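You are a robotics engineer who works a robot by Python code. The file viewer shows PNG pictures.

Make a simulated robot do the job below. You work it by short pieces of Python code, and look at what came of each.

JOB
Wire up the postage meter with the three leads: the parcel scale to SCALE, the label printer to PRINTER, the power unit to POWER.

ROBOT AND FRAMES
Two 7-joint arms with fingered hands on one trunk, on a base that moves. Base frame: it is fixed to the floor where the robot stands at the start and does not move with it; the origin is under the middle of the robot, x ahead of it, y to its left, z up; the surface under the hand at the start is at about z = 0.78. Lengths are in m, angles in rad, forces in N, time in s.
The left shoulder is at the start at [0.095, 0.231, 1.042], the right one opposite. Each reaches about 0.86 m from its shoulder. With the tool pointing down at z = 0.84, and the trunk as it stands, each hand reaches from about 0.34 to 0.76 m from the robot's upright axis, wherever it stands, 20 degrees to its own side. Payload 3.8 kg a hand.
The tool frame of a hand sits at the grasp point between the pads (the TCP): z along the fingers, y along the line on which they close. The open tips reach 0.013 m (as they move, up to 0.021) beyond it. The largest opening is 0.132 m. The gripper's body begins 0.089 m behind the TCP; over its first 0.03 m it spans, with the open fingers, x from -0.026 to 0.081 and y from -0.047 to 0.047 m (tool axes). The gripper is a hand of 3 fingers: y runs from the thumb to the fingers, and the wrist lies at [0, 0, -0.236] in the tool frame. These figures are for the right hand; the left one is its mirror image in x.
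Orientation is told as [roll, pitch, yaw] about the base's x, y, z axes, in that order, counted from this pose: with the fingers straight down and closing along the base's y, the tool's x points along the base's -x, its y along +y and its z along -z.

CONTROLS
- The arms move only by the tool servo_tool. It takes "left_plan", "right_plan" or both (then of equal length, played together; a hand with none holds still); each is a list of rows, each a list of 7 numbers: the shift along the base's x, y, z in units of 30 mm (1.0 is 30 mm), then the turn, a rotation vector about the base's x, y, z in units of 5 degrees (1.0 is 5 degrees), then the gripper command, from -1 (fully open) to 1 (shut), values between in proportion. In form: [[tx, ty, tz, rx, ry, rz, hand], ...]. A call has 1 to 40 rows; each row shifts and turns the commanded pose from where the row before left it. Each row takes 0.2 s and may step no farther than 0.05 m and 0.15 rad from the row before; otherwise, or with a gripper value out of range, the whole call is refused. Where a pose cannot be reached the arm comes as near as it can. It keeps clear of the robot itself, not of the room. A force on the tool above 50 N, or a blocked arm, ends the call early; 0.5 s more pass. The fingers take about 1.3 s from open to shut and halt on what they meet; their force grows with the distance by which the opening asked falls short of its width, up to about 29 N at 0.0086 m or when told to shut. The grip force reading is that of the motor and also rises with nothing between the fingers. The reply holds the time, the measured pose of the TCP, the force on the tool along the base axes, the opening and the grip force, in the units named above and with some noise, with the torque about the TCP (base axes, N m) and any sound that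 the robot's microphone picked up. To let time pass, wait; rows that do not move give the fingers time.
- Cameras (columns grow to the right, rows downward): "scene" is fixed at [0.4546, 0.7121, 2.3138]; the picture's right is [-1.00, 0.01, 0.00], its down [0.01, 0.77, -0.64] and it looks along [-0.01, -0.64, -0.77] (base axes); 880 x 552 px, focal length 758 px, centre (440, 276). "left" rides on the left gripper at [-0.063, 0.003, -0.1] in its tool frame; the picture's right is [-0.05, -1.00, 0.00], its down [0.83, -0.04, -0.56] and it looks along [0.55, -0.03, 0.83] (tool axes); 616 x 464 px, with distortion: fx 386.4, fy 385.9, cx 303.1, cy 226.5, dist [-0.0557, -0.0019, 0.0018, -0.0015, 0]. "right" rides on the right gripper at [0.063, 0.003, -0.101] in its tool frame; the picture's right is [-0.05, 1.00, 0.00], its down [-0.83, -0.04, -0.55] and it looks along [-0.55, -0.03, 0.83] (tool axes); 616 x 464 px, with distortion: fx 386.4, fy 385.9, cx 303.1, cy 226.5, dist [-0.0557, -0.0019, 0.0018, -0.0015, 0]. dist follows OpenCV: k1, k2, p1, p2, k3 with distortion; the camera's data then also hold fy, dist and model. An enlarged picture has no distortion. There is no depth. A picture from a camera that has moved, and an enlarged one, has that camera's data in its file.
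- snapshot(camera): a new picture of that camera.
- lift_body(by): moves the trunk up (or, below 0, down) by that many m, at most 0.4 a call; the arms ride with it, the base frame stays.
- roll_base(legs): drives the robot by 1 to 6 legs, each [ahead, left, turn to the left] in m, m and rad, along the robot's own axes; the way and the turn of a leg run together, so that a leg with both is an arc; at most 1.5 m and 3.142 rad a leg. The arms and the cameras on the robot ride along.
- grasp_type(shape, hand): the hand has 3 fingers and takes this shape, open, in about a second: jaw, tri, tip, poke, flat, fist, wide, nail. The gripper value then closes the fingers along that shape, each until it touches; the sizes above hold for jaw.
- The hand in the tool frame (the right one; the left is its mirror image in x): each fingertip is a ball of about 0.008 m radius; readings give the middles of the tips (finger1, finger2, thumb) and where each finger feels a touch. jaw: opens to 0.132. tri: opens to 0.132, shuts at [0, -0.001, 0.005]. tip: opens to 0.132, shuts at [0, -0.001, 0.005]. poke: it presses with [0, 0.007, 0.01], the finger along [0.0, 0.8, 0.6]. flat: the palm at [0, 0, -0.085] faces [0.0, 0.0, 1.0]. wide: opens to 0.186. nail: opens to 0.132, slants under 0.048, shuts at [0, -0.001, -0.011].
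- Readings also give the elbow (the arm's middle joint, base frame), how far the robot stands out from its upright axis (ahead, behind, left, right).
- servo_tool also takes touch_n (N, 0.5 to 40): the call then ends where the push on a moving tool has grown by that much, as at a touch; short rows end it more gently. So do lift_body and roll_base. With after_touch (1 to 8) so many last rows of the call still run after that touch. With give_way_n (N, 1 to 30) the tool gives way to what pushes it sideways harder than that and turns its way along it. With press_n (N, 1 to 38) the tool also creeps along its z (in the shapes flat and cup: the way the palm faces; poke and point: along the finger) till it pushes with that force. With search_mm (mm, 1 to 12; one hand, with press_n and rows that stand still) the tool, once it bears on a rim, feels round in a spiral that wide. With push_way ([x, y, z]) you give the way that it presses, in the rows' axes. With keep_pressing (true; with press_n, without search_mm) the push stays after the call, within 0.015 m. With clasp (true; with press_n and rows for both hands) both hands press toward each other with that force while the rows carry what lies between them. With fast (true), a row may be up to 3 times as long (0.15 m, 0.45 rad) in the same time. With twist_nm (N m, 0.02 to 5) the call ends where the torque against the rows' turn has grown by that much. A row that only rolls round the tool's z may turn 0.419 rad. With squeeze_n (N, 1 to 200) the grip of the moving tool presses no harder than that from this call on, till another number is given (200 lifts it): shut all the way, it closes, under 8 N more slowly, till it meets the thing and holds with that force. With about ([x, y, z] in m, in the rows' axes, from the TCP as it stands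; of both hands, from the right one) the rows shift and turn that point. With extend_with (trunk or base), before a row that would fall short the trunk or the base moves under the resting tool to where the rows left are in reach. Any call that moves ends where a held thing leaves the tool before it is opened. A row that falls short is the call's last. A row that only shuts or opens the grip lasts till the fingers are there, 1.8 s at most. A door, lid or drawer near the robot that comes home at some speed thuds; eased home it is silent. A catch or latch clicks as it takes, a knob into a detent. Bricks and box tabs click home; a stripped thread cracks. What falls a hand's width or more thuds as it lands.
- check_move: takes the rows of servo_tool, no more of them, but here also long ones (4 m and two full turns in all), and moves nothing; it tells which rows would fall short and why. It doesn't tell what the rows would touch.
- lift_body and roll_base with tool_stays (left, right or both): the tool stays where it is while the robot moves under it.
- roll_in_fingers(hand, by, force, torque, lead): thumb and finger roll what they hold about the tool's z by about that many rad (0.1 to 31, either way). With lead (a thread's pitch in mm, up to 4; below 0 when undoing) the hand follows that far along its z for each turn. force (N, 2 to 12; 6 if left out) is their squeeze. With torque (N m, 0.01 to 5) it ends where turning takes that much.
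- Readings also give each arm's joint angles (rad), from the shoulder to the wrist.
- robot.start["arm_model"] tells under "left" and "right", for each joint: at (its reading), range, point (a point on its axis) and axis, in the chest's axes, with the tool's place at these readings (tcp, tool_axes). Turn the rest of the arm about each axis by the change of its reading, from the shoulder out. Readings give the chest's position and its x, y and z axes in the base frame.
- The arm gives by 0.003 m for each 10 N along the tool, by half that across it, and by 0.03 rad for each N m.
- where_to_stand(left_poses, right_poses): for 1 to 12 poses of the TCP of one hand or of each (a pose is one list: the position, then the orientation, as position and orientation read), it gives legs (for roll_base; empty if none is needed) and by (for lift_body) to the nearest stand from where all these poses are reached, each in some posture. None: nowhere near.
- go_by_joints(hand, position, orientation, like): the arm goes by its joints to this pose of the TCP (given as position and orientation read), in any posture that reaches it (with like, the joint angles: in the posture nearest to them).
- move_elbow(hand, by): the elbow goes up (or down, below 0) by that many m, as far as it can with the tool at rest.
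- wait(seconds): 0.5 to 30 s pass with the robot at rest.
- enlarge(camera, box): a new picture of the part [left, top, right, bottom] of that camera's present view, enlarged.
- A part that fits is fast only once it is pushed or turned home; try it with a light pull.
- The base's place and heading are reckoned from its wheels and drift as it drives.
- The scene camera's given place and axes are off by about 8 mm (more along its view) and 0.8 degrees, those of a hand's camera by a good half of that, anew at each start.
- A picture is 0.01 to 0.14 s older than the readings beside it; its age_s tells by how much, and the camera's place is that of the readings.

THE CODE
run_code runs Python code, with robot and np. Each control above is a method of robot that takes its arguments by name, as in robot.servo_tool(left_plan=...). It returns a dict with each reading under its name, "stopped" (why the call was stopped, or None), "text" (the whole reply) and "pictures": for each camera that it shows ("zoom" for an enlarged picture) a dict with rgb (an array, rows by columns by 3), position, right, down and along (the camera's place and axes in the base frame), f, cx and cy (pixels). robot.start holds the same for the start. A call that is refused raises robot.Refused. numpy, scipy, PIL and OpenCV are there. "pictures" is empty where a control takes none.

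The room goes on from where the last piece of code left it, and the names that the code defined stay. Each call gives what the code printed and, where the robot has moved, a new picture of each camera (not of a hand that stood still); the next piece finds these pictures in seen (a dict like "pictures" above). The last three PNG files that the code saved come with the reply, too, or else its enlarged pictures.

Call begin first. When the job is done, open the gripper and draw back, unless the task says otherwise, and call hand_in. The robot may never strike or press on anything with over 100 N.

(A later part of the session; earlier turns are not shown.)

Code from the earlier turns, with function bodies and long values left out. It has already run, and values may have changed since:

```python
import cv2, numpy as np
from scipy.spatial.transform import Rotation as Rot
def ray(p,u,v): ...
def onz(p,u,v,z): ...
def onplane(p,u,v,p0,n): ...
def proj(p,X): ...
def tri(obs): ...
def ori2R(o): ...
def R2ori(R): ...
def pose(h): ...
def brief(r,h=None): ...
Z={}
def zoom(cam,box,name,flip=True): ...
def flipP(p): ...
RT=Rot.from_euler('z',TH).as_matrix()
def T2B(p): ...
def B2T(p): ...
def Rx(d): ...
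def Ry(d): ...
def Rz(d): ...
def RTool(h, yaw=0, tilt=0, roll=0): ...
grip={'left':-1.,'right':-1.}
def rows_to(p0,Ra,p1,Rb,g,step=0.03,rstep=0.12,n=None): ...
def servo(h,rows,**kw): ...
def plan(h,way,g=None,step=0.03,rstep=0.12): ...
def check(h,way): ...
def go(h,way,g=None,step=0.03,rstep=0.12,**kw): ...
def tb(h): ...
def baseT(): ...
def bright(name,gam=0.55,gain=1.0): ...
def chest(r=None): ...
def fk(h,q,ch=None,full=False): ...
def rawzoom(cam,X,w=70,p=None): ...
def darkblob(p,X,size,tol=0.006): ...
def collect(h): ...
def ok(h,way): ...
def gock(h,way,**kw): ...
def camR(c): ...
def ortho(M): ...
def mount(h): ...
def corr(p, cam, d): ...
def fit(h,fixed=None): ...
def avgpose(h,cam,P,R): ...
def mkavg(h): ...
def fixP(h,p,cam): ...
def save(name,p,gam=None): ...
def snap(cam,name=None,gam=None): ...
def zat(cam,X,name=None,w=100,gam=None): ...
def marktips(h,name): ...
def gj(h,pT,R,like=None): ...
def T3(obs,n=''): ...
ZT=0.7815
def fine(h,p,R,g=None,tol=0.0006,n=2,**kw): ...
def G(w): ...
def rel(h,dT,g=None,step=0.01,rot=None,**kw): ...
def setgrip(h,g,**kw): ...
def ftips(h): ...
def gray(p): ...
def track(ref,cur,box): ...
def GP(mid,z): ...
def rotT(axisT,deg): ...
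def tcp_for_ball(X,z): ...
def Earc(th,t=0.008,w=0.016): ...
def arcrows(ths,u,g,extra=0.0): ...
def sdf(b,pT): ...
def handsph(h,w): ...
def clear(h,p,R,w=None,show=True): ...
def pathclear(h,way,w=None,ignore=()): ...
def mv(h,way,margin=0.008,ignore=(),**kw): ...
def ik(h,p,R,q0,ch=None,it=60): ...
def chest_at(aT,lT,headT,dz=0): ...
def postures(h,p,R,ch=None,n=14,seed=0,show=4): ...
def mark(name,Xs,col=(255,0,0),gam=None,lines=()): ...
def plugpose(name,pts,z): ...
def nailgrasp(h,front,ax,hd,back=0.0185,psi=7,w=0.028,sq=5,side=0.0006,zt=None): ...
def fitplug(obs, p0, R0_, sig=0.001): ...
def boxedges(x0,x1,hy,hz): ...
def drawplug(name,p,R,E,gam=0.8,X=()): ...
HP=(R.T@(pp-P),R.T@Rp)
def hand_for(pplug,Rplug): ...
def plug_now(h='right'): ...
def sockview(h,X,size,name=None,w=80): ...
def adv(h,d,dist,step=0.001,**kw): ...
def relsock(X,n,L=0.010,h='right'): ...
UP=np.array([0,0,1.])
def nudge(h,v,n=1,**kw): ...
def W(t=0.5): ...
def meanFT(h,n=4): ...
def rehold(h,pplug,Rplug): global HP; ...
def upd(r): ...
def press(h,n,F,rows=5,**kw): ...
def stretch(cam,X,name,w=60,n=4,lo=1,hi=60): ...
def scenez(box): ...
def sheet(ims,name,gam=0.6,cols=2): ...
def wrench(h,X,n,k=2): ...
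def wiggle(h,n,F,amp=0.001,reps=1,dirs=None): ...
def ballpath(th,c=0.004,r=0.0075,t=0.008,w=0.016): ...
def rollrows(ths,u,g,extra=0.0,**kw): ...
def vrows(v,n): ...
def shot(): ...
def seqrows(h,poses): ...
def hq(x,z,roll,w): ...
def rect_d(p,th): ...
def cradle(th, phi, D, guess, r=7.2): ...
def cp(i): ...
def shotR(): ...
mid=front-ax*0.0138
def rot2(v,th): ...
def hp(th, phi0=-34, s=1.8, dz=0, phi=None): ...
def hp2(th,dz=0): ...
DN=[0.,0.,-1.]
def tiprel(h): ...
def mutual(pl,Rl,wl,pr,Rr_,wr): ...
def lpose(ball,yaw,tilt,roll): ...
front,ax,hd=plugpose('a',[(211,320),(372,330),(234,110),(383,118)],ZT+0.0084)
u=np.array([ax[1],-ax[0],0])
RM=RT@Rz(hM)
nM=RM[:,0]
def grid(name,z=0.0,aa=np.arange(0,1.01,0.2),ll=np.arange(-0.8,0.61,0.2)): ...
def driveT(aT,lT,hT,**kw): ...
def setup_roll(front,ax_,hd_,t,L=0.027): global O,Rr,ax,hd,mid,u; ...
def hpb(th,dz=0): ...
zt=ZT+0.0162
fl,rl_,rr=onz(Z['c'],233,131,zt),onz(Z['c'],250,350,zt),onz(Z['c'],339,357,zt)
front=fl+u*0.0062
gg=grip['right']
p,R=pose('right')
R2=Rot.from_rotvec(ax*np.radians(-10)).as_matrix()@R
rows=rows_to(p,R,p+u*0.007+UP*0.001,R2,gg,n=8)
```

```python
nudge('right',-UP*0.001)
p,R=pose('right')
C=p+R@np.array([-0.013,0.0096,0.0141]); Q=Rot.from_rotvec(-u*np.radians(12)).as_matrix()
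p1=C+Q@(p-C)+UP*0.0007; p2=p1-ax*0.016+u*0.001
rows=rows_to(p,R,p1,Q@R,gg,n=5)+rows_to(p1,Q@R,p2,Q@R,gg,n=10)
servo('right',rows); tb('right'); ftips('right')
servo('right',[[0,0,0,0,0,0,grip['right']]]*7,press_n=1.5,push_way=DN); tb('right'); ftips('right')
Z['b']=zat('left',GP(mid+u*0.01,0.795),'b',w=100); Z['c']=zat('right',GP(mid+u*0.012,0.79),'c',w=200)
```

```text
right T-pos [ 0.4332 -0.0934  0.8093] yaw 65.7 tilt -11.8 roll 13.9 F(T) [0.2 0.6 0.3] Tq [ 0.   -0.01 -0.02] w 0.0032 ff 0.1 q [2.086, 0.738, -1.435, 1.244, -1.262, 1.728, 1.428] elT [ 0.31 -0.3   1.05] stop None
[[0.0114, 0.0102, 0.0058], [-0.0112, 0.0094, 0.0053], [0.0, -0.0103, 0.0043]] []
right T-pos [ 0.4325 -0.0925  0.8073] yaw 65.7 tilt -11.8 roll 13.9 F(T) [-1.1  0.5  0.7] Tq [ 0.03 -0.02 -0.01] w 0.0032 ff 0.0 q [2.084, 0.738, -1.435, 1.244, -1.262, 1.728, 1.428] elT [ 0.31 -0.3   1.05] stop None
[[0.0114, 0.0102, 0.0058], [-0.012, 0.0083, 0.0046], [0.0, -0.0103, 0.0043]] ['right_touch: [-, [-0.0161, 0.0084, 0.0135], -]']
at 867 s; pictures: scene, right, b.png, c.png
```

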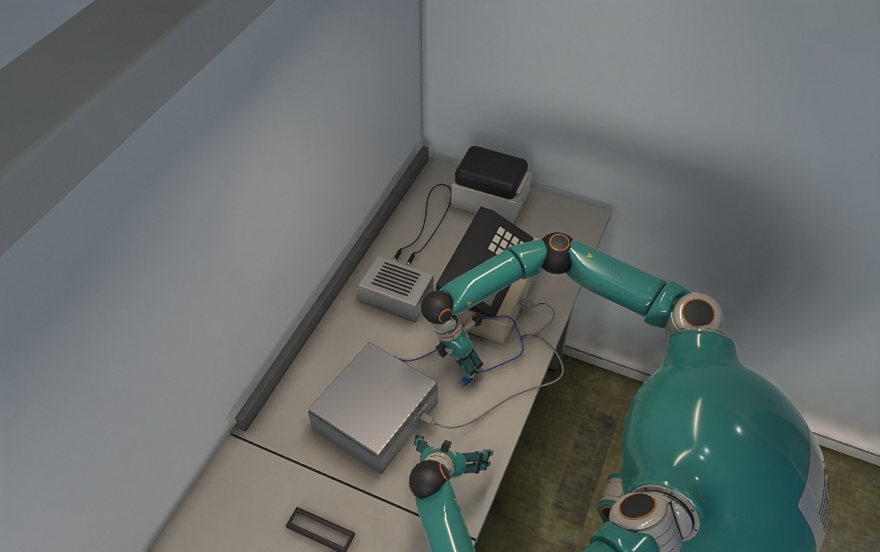

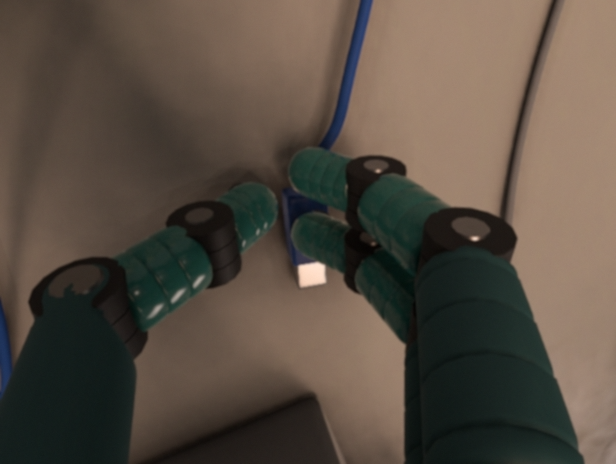

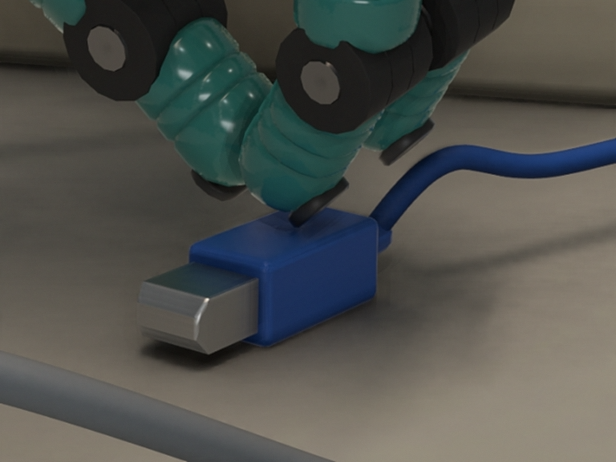

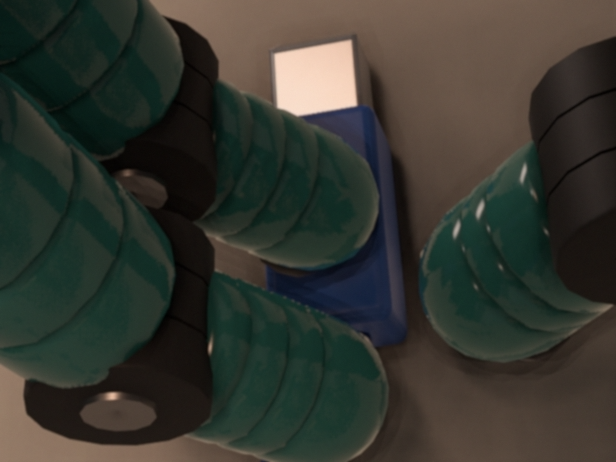

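```python
def from_right_edge(name,pf,pr,zt,hw):
    global ax,u,hd,front
    fr_r=onz(Z[name],*pf,zt); re_r=onz(Z[name],*pr,zt)
    ax=(fr_r-re_r)/np.linalg.norm(fr_r-re_r); u=np.array([ax[1],-ax[0],0]); hd=np.degrees(np.arctan2(*B2T(ax)[[1,0]])); front=fr_r-u*hw
    print('front',B2T(front),'hd',hd,'len',np.linalg.norm(fr_r-re_r))
from_right_edge('c',(373,107),(394,314),ZT+0.0124,0.0075); tiprel('right')
ball=GP(front-ax*0.0005+u*0.003,ZT+0.0124+0.0078)
p,R=lpose(ball,-88,40,-10)
print(mutual(p,R,0.132,*pose('right'),0.003)); clear('left',p,R,0.132)
p0,R0_=pose('left')
mv('left',[(p0+T2B([-0.02,0,0.03]),R0_),(p+T2B([0,0.06,0.05]),R),(p+ax*0.015+UP*0.015,R),(p+ax*0.002+UP*0.006,R)],step=0.015,margin=0.005)
tiprel('left'); tb('right')
Z['d']=zat('right',GP(front,0.79),'d',w=200); Z['e']=zat('left',GP(front,0.795),'e',w=200)
```

```text
front [ 0.4326 -0.0643  0.7939] hd 64.68947173025927 len 0.02611743485894854
right tip rel front (fwd,right,up) [-0.0376  0.001   0.025 ]
right tip rel front (fwd,right,up) [-0.0145  0.0027  0.0209]
right tip rel front (fwd,right,up) [-0.0268  0.0211  0.0193]
[(('tip', 'tip'), -0.0035), (('mid', 'tip'), 0.0044), (('mid', 'mid'), 0.006), (('tip', 'mid'), 0.0085), (('prox', 'prox'), 0.0095)]
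left clear [(0.0112, 'table', 'tip'), (0.0388, 'scale', 'prox'), (0.1288, 'meter', 'tip')]
left path [(0.0153, 'scale', 'prox'), (0.0173, 'table', 'tip'), (0.1307, 'meter', 'tip')]
left T-pos [ 0.3621 -0.0555  0.8214] yaw -87.9 tilt 39.9 roll -9.6 F(T) [-0.2  0.6  0.1] Tq [ 0.02 -0.01  0.02] w 0.1305 ff 0.1 q [1.749, 0.918, -1.115, 1.806, -1.295, 1.03, 1.119] elT [0.28 0.37 0.99] stop None
left tip rel front (fwd,right,up) [-0.0432 -0.1392  0.0393]
left tip rel front (fwd,right,up) [-0.0596 -0.1308  0.0529]
left tip rel front (fwd,right,up) [0.0018 0.0026 0.0273]
right T-pos [ 0.4325 -0.0925  0.8073] yaw 65.5 tilt -11.9 roll 13.8 F(T) [-0.9 -0.5 -0.3] Tq [ 0.01 -0.    0.01] w 0.0032 ff 0.0 q [2.079, 0.737, -1.436, 1.243, -1.264, 1.724, 1.426] elT [ 0.31 -0.3   1.06] stop None
at 871 s; pictures: scene, left, d.png, e.png
```

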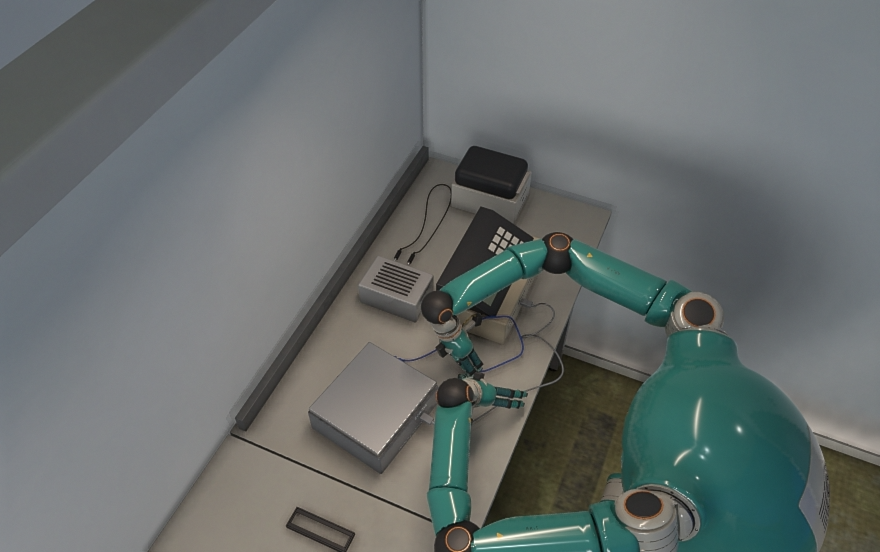

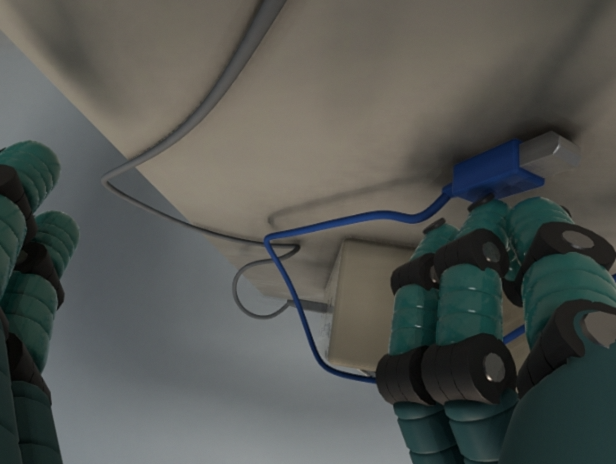

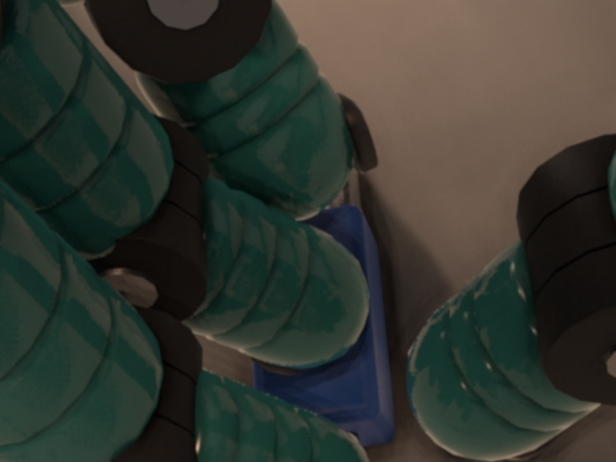

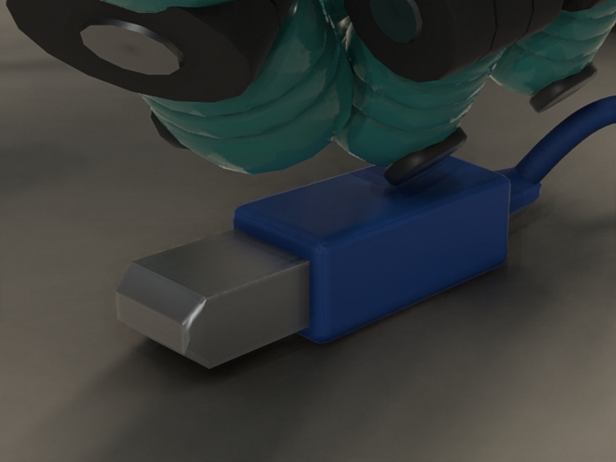

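```python
nudge('left',u*0.001-UP*0.006,n=6)
servo('left',[[0,0,0,0,0,0,grip['left']]]*8,press_n=1.8,push_way=DN); tb('left'); ftips('left'); tiprel('left')
nudge('right',UP*0.006-ax*0.003,n=4); W(0.5); ftips('left')
Z['e']=zat('left',GP(front,0.795),'e',w=200)
```

```text
left T-pos [ 0.3616 -0.0563  0.8132] yaw -88.7 tilt 40.2 roll -9.5 F(T) [-0.3  0.3  2.6] Tq [-0.05 -0.19  0.02] w 0.1317 ff 0.0 q [1.733, 0.913, -1.119, 1.798, -1.299, 1.023, 1.094] elT [0.27 0.37 0.98] stop None
[[-0.0114, 0.0738, 0.0036], [0.0114, 0.0737, 0.0049], [0.0001, -0.0752, 0.0043]] ['left_touch: [-, -, [-0.004, -0.0755, 0.0097]]', 'right_touch: [-, [-0.0155, 0.008, 0.0145], -]']
left tip rel front (fwd,right,up) [-0.0433 -0.1395  0.0309]
left tip rel front (fwd,right,up) [-0.0597 -0.1315  0.0446]
left tip rel front (fwd,right,up) [0.0002 0.003  0.0191]
[[-0.0114, 0.0738, 0.0036], [0.0114, 0.0737, 0.0049], [0.0001, -0.0752, 0.0043]] ['left_touch: [-, -, [-0.0046, -0.075, 0.0091]]']
at 877 s; pictures: scene, right, left, e.png
```

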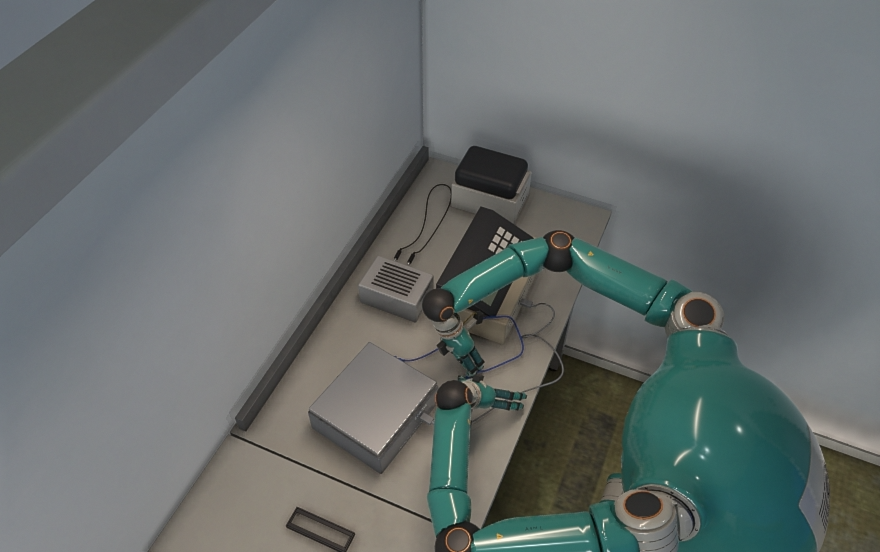

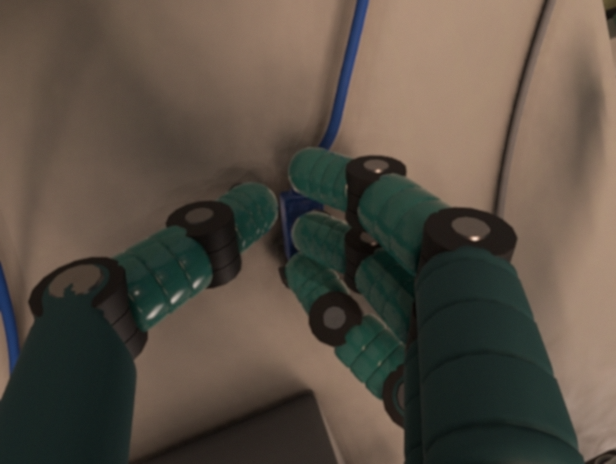

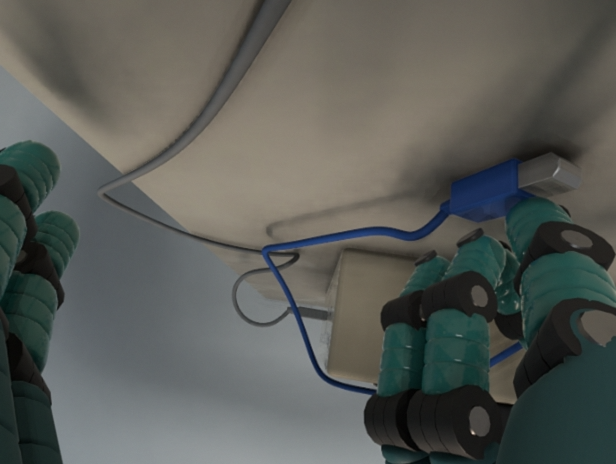

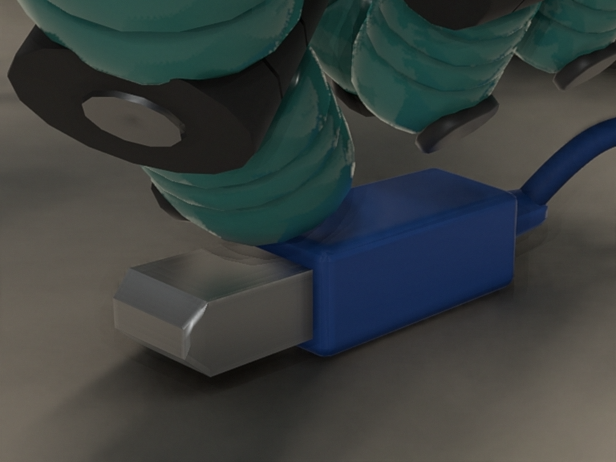

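```python
Rg=RTool('right',hd+10,0); pg=GP(front-ax*0.038,ZT+0.052)
print(mutual(*pose('left'),0.132,pg,Rg,0.132)); clear('right',pg,Rg,0.132)
mv('right',[(pose('right')[0]+UP*0.015-ax*0.01,None),(pg,Rg)],step=0.008)
upd(robot.grasp_type(shape='nail',hand='right')); grip['right']=-1
setgrip('right',G(0.028),squeeze_n=5)
Z['a']=zat('right',GP(front-ax*0.014,0.79),'a',w=150); tb('left')
```

```text
[(('box', 'box'), 0.0267), (('prox', 'prox'), 0.0304), (('prox', 'mid'), 0.0319), (('box', 'body'), 0.0349), (('prox', 'tip'), 0.0365)]
right clear [(0.039, 'table', 'tip'), (0.0485, 'meter2', 'cam'), (0.062, 'meter', 'cam')]
right path [(0.018, 'table', 'tip'), (0.0461, 'scale', 'box'), (0.0485, 'meter2', 'cam')]
right T-pos [ 0.4164 -0.1012  0.8327] yaw 74.7 tilt -0.2 roll -0.2 F(T) [-0.8  1.5  0.5] Tq [-0.02  0.   -0.01] w 0.0031 ff 0.0 q [2.093, 0.97, -1.381, 1.724, -1.443, 1.524, 1.494] elT [ 0.29 -0.37  1.08] stop None
left T-pos [ 0.3615 -0.0563  0.8132] yaw -88.7 tilt 40.0 roll -9.5 F(T) [-0.2  1.4  3.2] Tq [ 0.04 -0.2   0.  ] w 0.1314 ff 0.1 q [1.733, 0.913, -1.119, 1.798, -1.3, 1.021, 1.094] elT [0.27 0.37 0.98] stop None
at 882 s; pictures: scene, right, a.png
```

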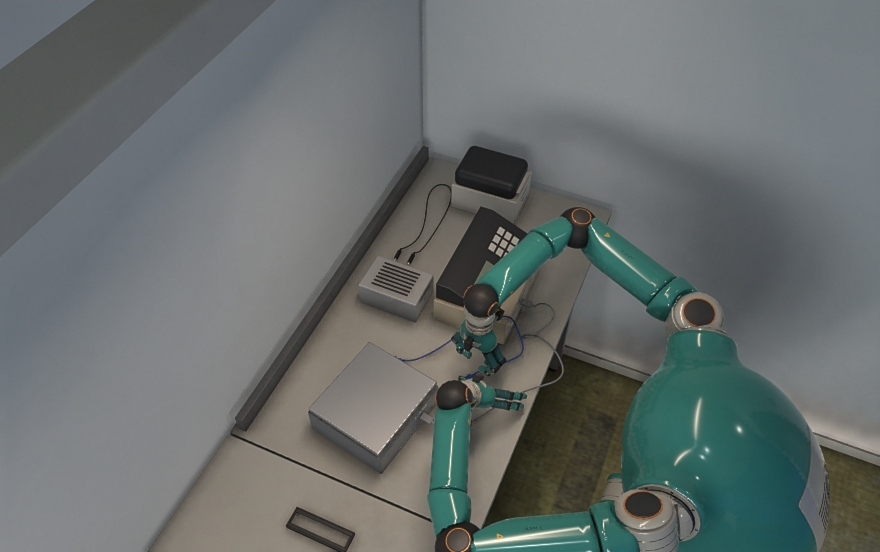

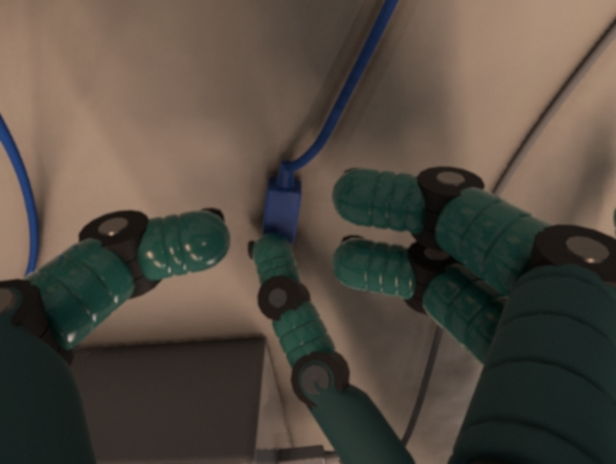

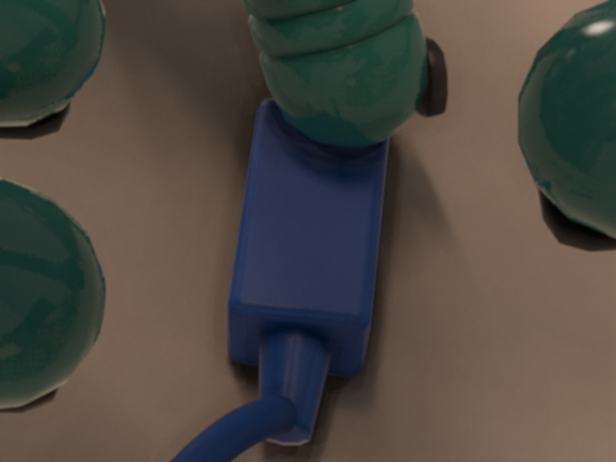

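```python
front,ax,hd=plugpose('a',[(229,303),(372,319),(261,99),(393,112)],ZT+0.0124)
u=np.array([ax[1],-ax[0],0])
nailgrasp('right',front,ax,hd,back=0.021,psi=9,side=0.0)
tb('left')
Z['e']=zat('left',GP(front,0.795),'e',w=200); Z['a']=zat('right',GP(front-ax*0.014,0.79),'a',w=220)
```

```text
front [ 0.433  -0.0646  0.7939] hd 63.7 len 0.0260 w 0.0145 0.0146
STOPPED stopped in row 11 (right hand): the force on the tool changed by as much as was asked; the commanded pose now lies on the row's line, as far along as the tool got
right T-pos [ 0.4247 -0.0826  0.7766] yaw 72.4 tilt -0.1 roll -0.1 F(T) [0.4 0.4 1.1] Tq [-0.01  0.04 -0.03] w 0.0299 ff 0.2 q [2.018, 0.887, -1.421, 1.662, -1.527, 1.445, 1.538] elT [ 0.3  -0.35  1.05] stop stopped in row 11 (right hand): the force on the tool changed by as much as was asked; the commanded pose now lies on the row's line, as far along as the tool got
[[0.0118, 0.0225, -0.0101], [-0.0125, 0.0221, -0.0109], [0.0008, -0.023, -0.0127]] ['left_touch: [-, -, [-0.0053, -0.0746, 0.0106]]', 'right_touch: [[0.0105, 0.0173, -0.0034], -, -]']
right T-pos [ 0.4245 -0.0824  0.7762] yaw 72.4 tilt -0.1 roll 0.0 F(T) [-0.6  0.2  3.1] Tq [-0.    0.03  0.02] w 0.0299 ff 0.0 q [2.016, 0.887, -1.421, 1.662, -1.527, 1.445, 1.538] elT [ 0.3  -0.35  1.05] stop None
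[[0.0118, 0.0225, -0.0101], [-0.0125, 0.0221, -0.0109], [0.0008, -0.023, -0.0127]] ['left_touch: [-, -, [-0.0055, -0.0749, 0.011]]', 'right_touch: [[0.0108, 0.0179, -0.0033], [-0.0122, 0.0177, -0.0031], -]']
right T-pos [ 0.4247 -0.082   0.7765] yaw 72.4 tilt -0.1 roll -0.2 F(T) [0.2 0.3 5.3] Tq [-0.    0.01  0.  ] w 0.0099 ff 3.3 q [2.016, 0.887, -1.421, 1.663, -1.531, 1.443, 1.539] elT [ 0.3  -0.35  1.05] stop None
[[0.011, 0.0108, -0.0114], [-0.0116, 0.0117, -0.01], [0.0005, -0.0158, -0.0117]] ['left_touch: [-, -, [-0.0046, -0.0761, 0.0105]]', 'right_touch: [[0.01, 0.0091, -0.006], [-0.0113, 0.0088, -0.0055], [0.0004, -0.011, -0.0073]]']
left T-pos [ 0.3614 -0.0565  0.8136] yaw -88.6 tilt 40.3 roll -9.2 F(T) [ 0.2 -0.2  1. ] Tq [-0.01 -0.08  0.03] w 0.1315 ff 0.0 q [1.733, 0.913, -1.117, 1.799, -1.302, 1.021, 1.094] elT [0.27 0.37 0.98] stop None
at 889 s; pictures: scene, right, e.png, a.png
```

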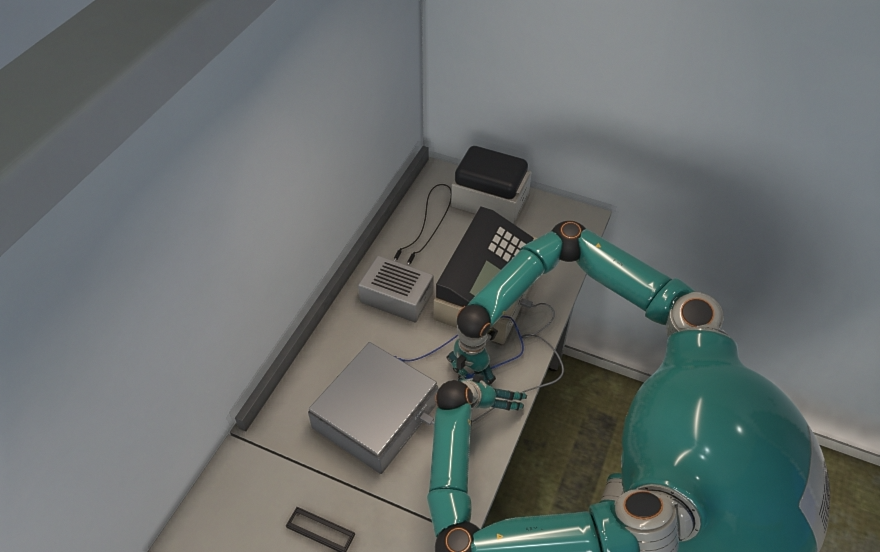

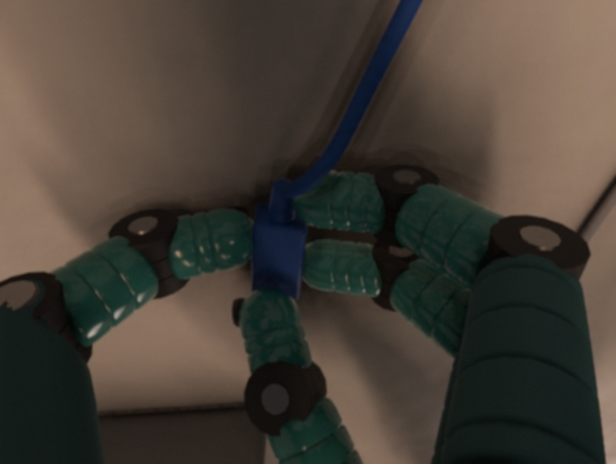

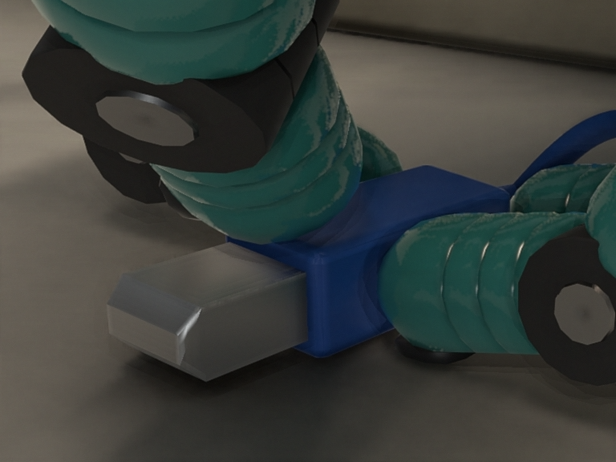

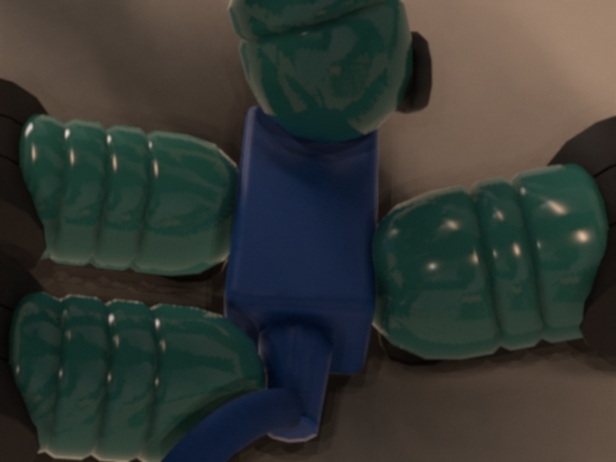

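```python
servo('right',[[0,0,0,0,0,0,1]]*3,squeeze_n=10); ftips('right')
nudge('left',UP*0.012+ax*0.006,n=4)
p,R=pose('left'); mv('left',[(p+T2B([-0.015,0.05,0.04]),R)],step=0.015)
rel('right',[0,0,0.04],step=0.004); tb('right'); ftips('right')
Z['a']=zat('right',pose('right')[0]+UP*0.008+ax*0.005,'a',w=260,gam=0.7); Z['e']=zat('left',pose('right')[0]+UP*0.008+ax*0.01,'e',w=200,gam=0.7)
```

```text
[[0.0122, 0.0106, -0.0114], [-0.012, 0.0122, -0.0109], [-0.0004, -0.015, -0.0117]] ['left_touch: [-, -, [-0.005, -0.0745, 0.0113]]', 'right_touch: [[0.0097, 0.0056, -0.0106], [-0.0094, 0.0087, -0.0072], [-0.002, -0.0098, -0.0103]]']
left path [(0.0221, 'table', 'tip'), (0.0232, 'scale', 'prox'), (0.1375, 'meter', 'tip')]
left T-pos [ 0.3481 -0.0006  0.8671] yaw -88.4 tilt 40.2 roll -9.3 F(T) [ 0.2 -0.4  0. ] Tq [-0.01 -0.    0.  ] w 0.1313 ff 0.1 q [1.738, 1.096, -1.019, 1.92, -1.175, 1.101, 1.08] elT [0.25 0.41 1.01] stop None
right T-pos [ 0.426  -0.0844  0.8156] yaw 72.4 tilt 0.1 roll -0.1 F(T) [-0.5 -0.4  0. ] Tq [0.02 0.01 0.03] w 0.0089 ff 10.0 q [2.068, 0.908, -1.384, 1.665, -1.477, 1.504, 1.532] elT [ 0.3  -0.35  1.07] stop None
[[0.0122, 0.0106, -0.0114], [-0.012, 0.0122, -0.0109], [-0.0004, -0.015, -0.0117]] ['right_touch: [[0.0102, 0.0054, -0.0108], [-0.0095, 0.0062, -0.0102], [-0.002, -0.0077, -0.0111]]']
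at 896 s; pictures: scene, right, left, a.png, e.png
```

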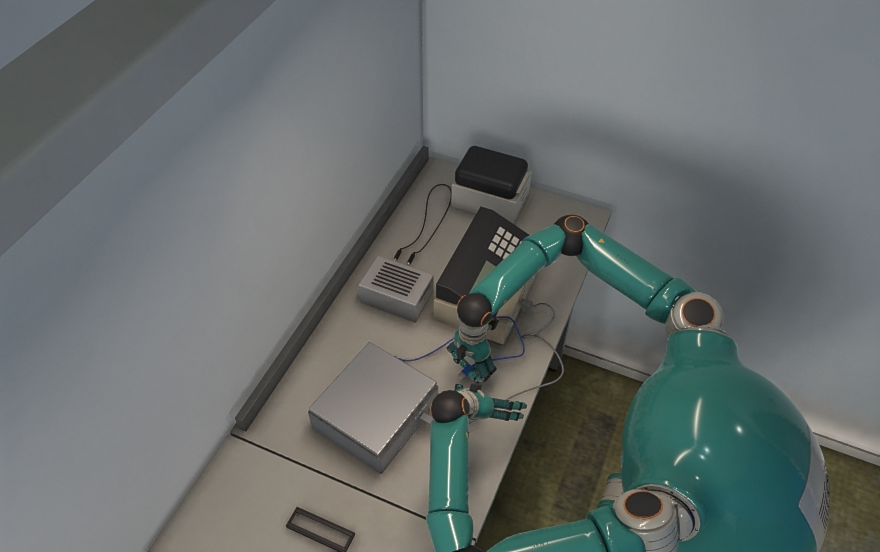

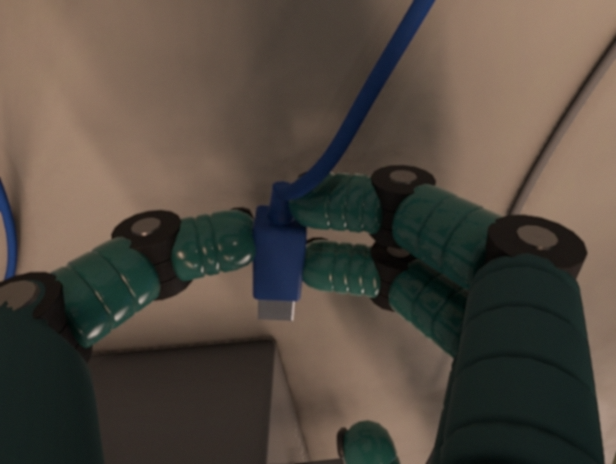

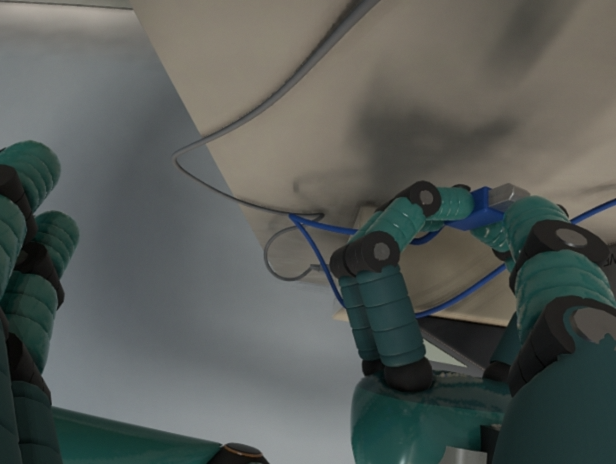

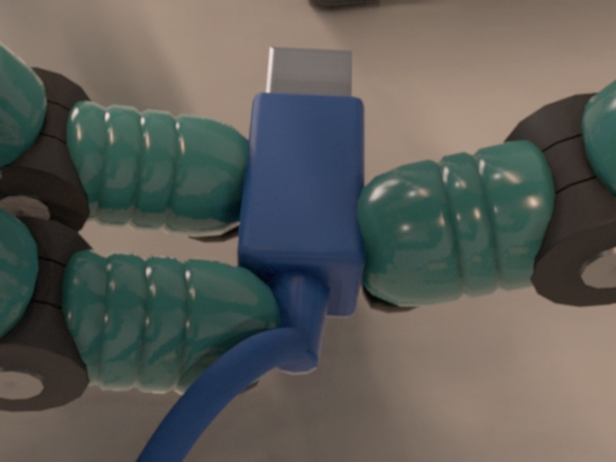

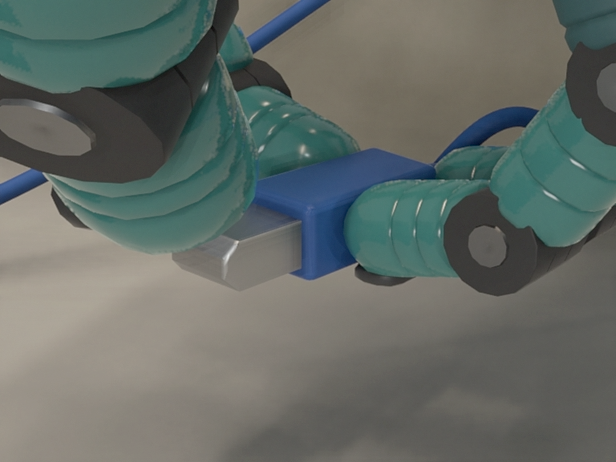

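```python
BLU=boxedges(-27,0,7.6,6.2)+boxedges(0,12,5.85,4.0)
P,R=pose('right'); rehold('right',P+R@np.array([-0.0215,-0.0035,-0.0112]),RT@Rz(63.7))
XP=T2B([0.3816,-0.3892,0.823])
ph,Rh=hand_for(XP-nM*0.042,RM); print(B2T(ph))
way=[(T2B([0.40,-0.09,0.86]),RTool('right',62)),(T2B([0.33,-0.16,0.90]),RTool('right',35)),(T2B([0.31,-0.28,0.92]),RTool('right',14)),(GP(ph,0.92)+T2B([-0.005,-0.02,0]),Rh),(ph+UP*0.03+T2B([0,-0.01,0]),Rh),(ph,Rh)]
mv('right',way,step=0.012,rstep=0.06)
Rl=RTool('left',-92,48,0); pl=T2B([0.36,-0.125,0.835])
mv('left',[(T2B([0.35,-0.08,0.88]),Rl),(pl,Rl)],step=0.02)
Z['r']=snap('right','r'); Z['l']=snap('left','l')
```

```text
[ 0.3179 -0.3881  0.8118]
right path [(0.0172, 'table', 'tip'), (0.041, 'meter', 'mid'), (0.0481, 'meter2', 'prox')]
right T-pos [ 0.315  -0.3872  0.8109] yaw 8.0 tilt 0.2 roll -0.2 F(T) [-0.   0.1  0.6] Tq [ 0.02 -0.04  0.  ] w 0.0086 ff 9.9 q [1.808, 1.878, -1.347, 2.133, -1.403, 1.353, 2.124] elT [ 0.07 -0.55  1.11] stop None
left path [(0.0313, 'scale', 'mid'), (0.0332, 'table', 'tip'), (0.0649, 'meter', 'tip')]
left T-pos [ 0.3611 -0.1252  0.8337] yaw -92.1 tilt 48.0 roll 0.2 F(T) [-0.1 -0.5  0.7] Tq [ 0.04 -0.01  0.01] w 0.1313 ff 0.1 q [1.763, 0.813, -1.119, 1.854, -1.517, 0.845, 1.279] elT [0.29 0.34 0.97] stop None
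at 912 s; pictures: scene, right, left, r.png, l.png
```

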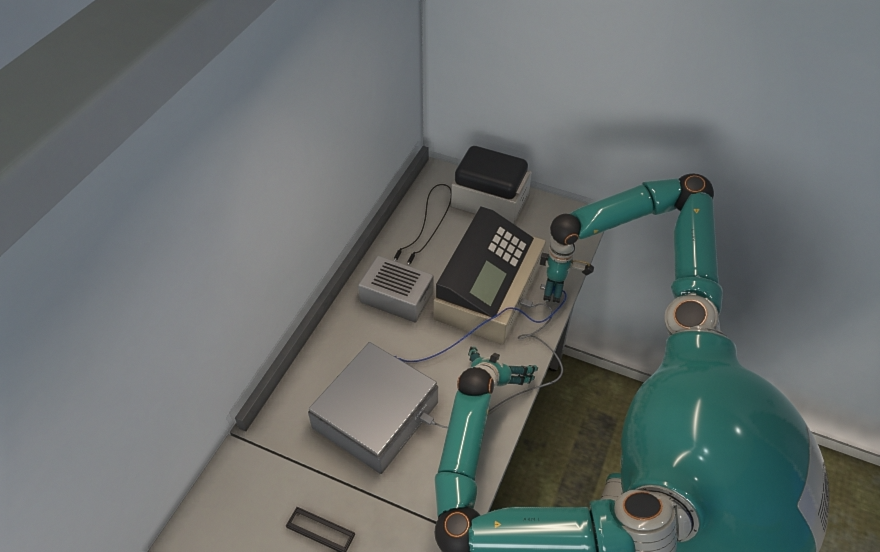

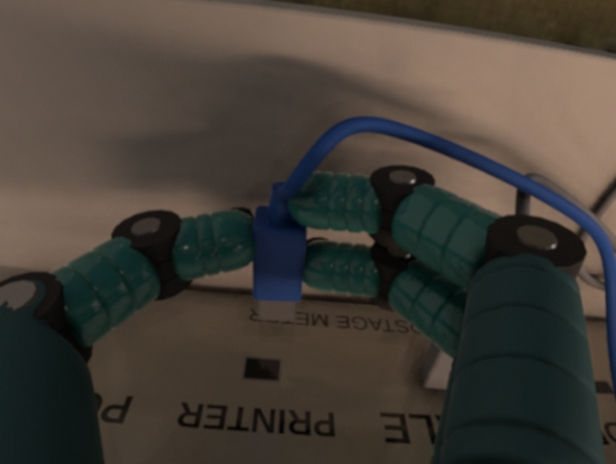

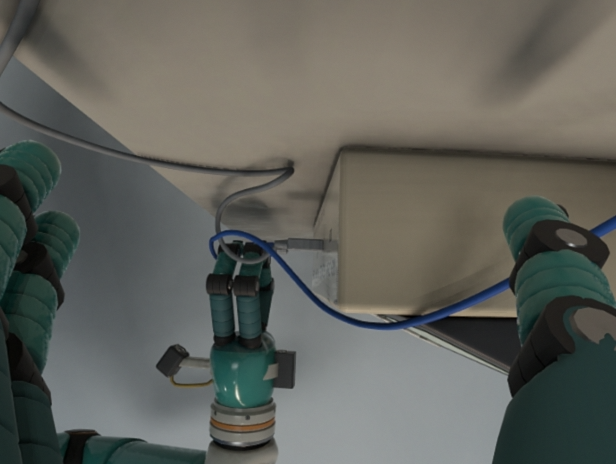

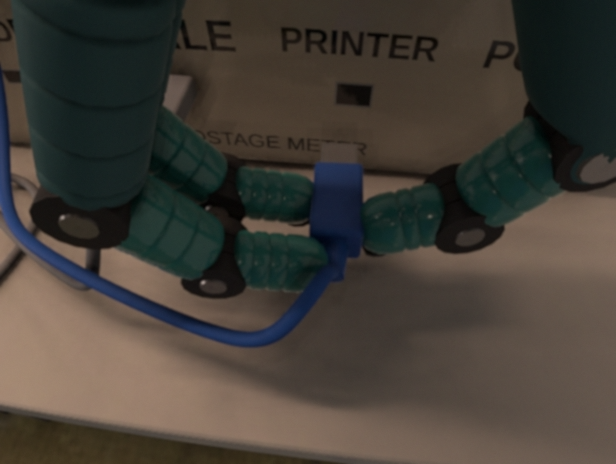

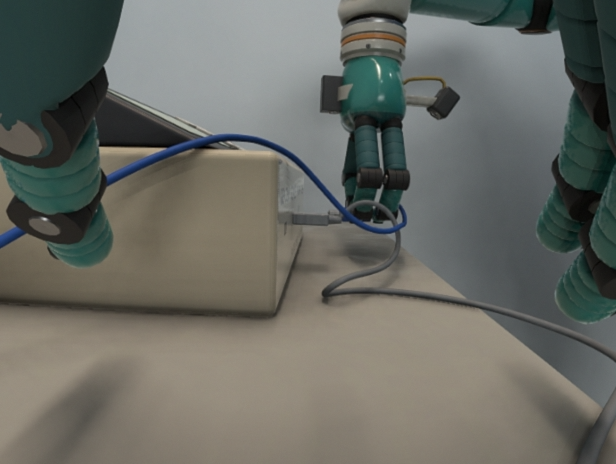

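```python
mv('left',[(T2B([0.362,-0.125,0.895]),RTool('left',-92,42,0))],step=0.02)
Rr0=Z['r']; A=onz(Rr0,15,147,ZT+0.0005); Bq=onz(Rr0,460,181,ZT+0.0005); print(B2T(A),B2T(Bq),np.degrees(np.arctan2(*(B2T(A-Bq))[[1,0]]))-90)
X0=onz(Rr0,353,95,0.823)
z=zat('right',X0,'k',w=110,gam=0.7); c=darkblob(z,X0,1.12e-4,tol=0.008); print(c)
XP=onz(z,*c,0.823); print('socket',B2T(XP))
pp,Rp=plug_now()
Z['a']=zat('right',pp-nM*0.008,'a',w=240,gam=0.6); Z['e']=zat('left',pp+nM*0.012,'e',w=104,gam=0.7)
drawplug('a',pp,Rp,BLU,gam=0.6); mark('e',[XP],gam=0.7)
```

```text
left path [(0.0318, 'table', 'tip'), (0.0648, 'meter', 'tip'), (0.0685, 'meter2', 'tip')]
left T-pos [ 0.3617 -0.1267  0.8955] yaw -92.1 tilt 42.1 roll -0.1 F(T) [-0.6 -1.3  0. ] Tq [-0.   -0.02 -0.01] w 0.1313 ff 0.1 q [1.939, 0.805, -1.105, 1.822, -1.428, 1.004, 1.363] elT [0.3  0.32 1.02] stop None
[ 0.379  -0.2257  0.782 ] [ 0.3762 -0.4426  0.782 ] -0.7564041279844673
[308.1882 228.7826]
socket [ 0.3772 -0.3901  0.823 ]
at 913 s; pictures: scene, left, k.png, a.png, e.png
```

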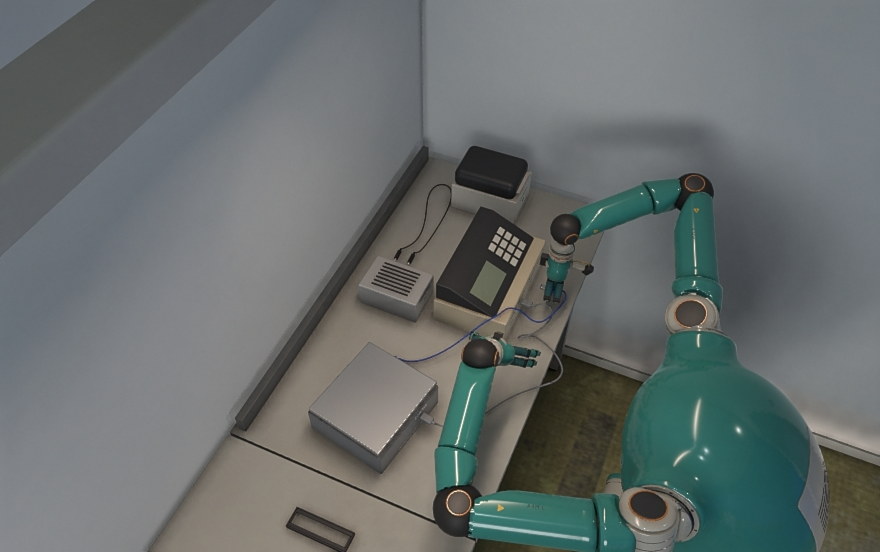

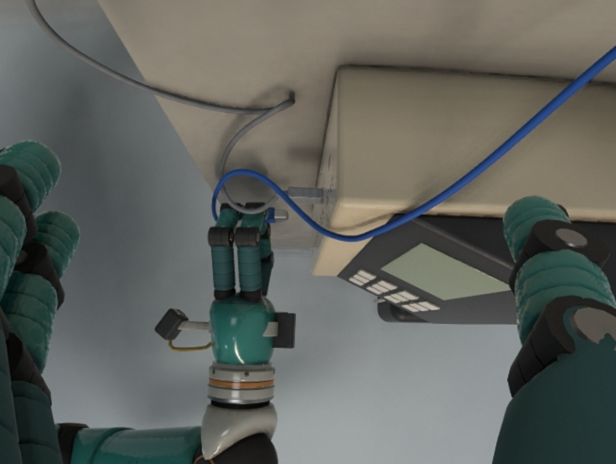

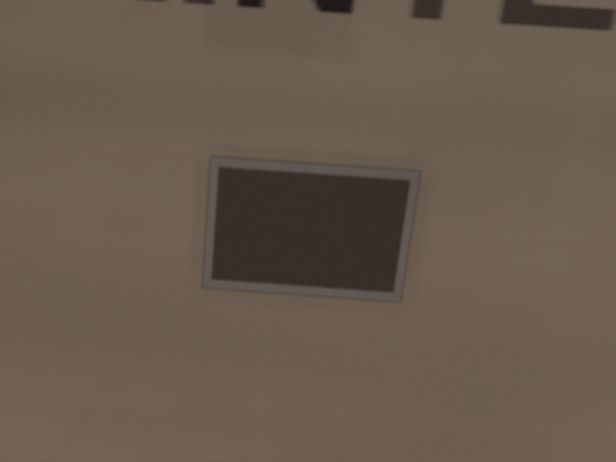

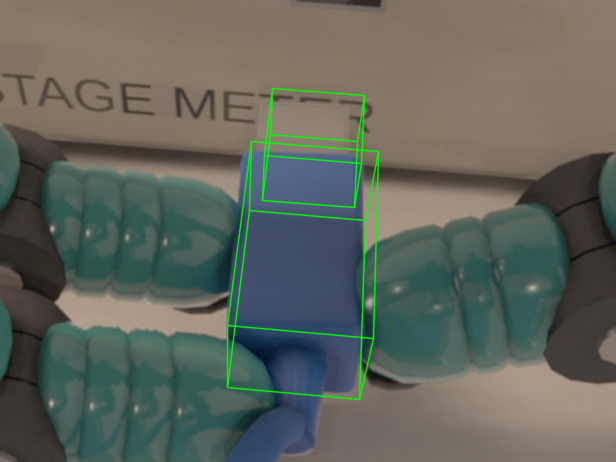

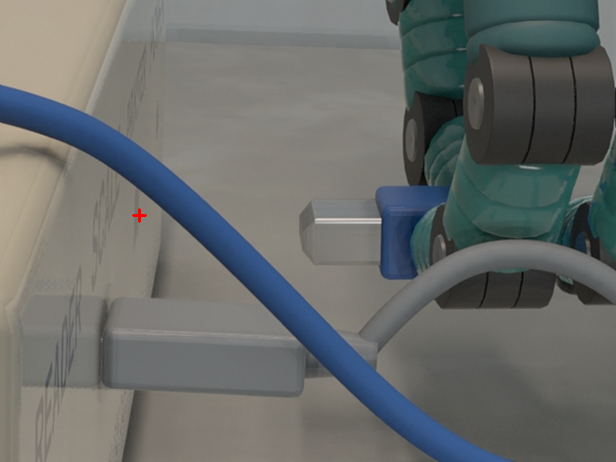

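```python
BLU=boxedges(-26.5,0,7.4,6.0)+boxedges(0,11.3,5.85,3.9)
obs={'a':[((0,7.4,6),(241,151)),((0,-7.4,6),(363,156)),((-26.5,-7.4,6),(364,334)),((-26.5,-7.4,-6),(354,394)),((11.3,5.85,3.9),(259,97)),((11.3,-5.85,3.9),(358,101))],
     'e':[((0,7.4,6),(380,212)),((0,7.4,-6),(380,279)),((0,-7.4,6),(377,186)),((11.3,5.85,3.9),(313,221)),((11.3,5.85,-3.9),(313,264)),((11.3,-5.85,3.9),(313,201))]}
pp,Rp=fitplug(obs,pp,Rp,sig=0.0005); rehold('right',pp,Rp); print(HP[0])
drawplug('a',pp,Rp,BLU,gam=0.6); drawplug('e',pp,Rp,BLU,gam=0.7)
```

```text
plug T [ 0.3363 -0.3866  0.8218] roll -2.0 pitch(down+) 1.0 hd -0.1 rms mm 0.25 off [ 0.3 -0.4  0.2]
[-0.021  -0.0024 -0.011 ]
at 913 s; pictures: a.png, e.png
```

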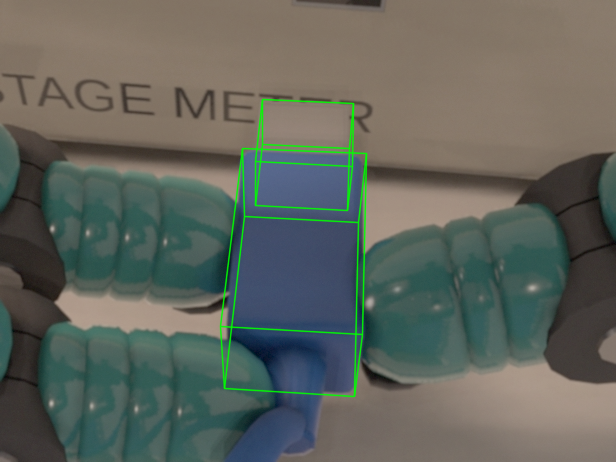

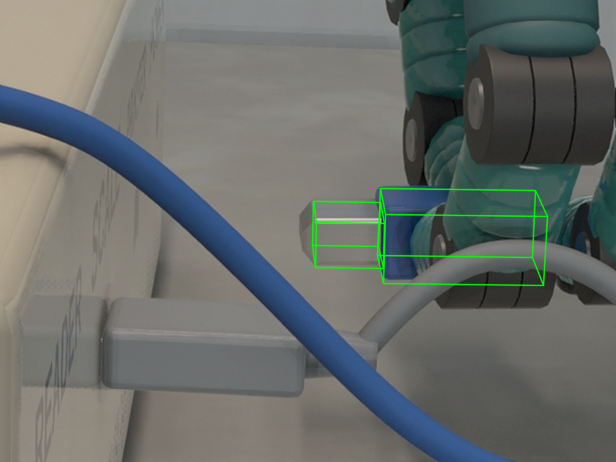

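```python
Rp=RT@Rot.from_euler('xyz',[-1.0,0.7,0.0],degrees=True).as_matrix(); rehold('right',pp,Rp)
LB=0.0135
ph,Rh=hand_for(XP-nM*0.026,RM); go('right',[(ph,Rh)],step=0.004,rstep=0.03)
ph,Rh=hand_for(XP-nM*(LB+0.003),RM); go('right',[(ph,Rh)],step=0.002); W(0.5); tb('right'); relsock(XP,nM,LB)
mv('left',[(T2B([0.355,-0.125,0.875]),RTool('left',-92,44,0))],step=0.02)
pp,Rp=plug_now()
Z['a']=zat('right',XP-nM*0.006,'a',w=150,gam=0.6); Z['e']=zat('left',XP-nM*0.010,'e',w=70,gam=0.7)
mark('e',[XP,pp+Rp[:,0]*LB],gam=0.7); mark('a',[XP,pp+Rp[:,0]*LB],gam=0.6)
```

```text
right T-pos [ 0.3396 -0.3905  0.8093] yaw 6.9 tilt 0.9 roll 0.6 F(T) [0.1 0.4 0.4] Tq [ 0.04  0.01 -0.02] w 0.0086 ff 10.1 q [1.796, 1.833, -1.342, 2.047, -1.4, 1.34, 2.1] elT [ 0.08 -0.55  1.1 ] stop None
nose rel socket mm: in -3.1 left -0.7 up -2.4 | F in 0.1 left -0.2 up 0.1 | None []
left path [(0.0651, 'meter', 'tip'), (0.0672, 'meter2', 'tip'), (0.0736, 'table', 'tip')]
left T-pos [ 0.3547 -0.1242  0.8742] yaw -91.7 tilt 43.8 roll -0.3 F(T) [ 0.3 -0.2  0.3] Tq [-0.02  0.01  0.01] w 0.1313 ff 0.1 q [1.881, 0.82, -1.115, 1.866, -1.47, 0.946, 1.368] elT [0.29 0.33 1.01] stop None
at 917 s; pictures: scene, right, left, e.png, a.png
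```

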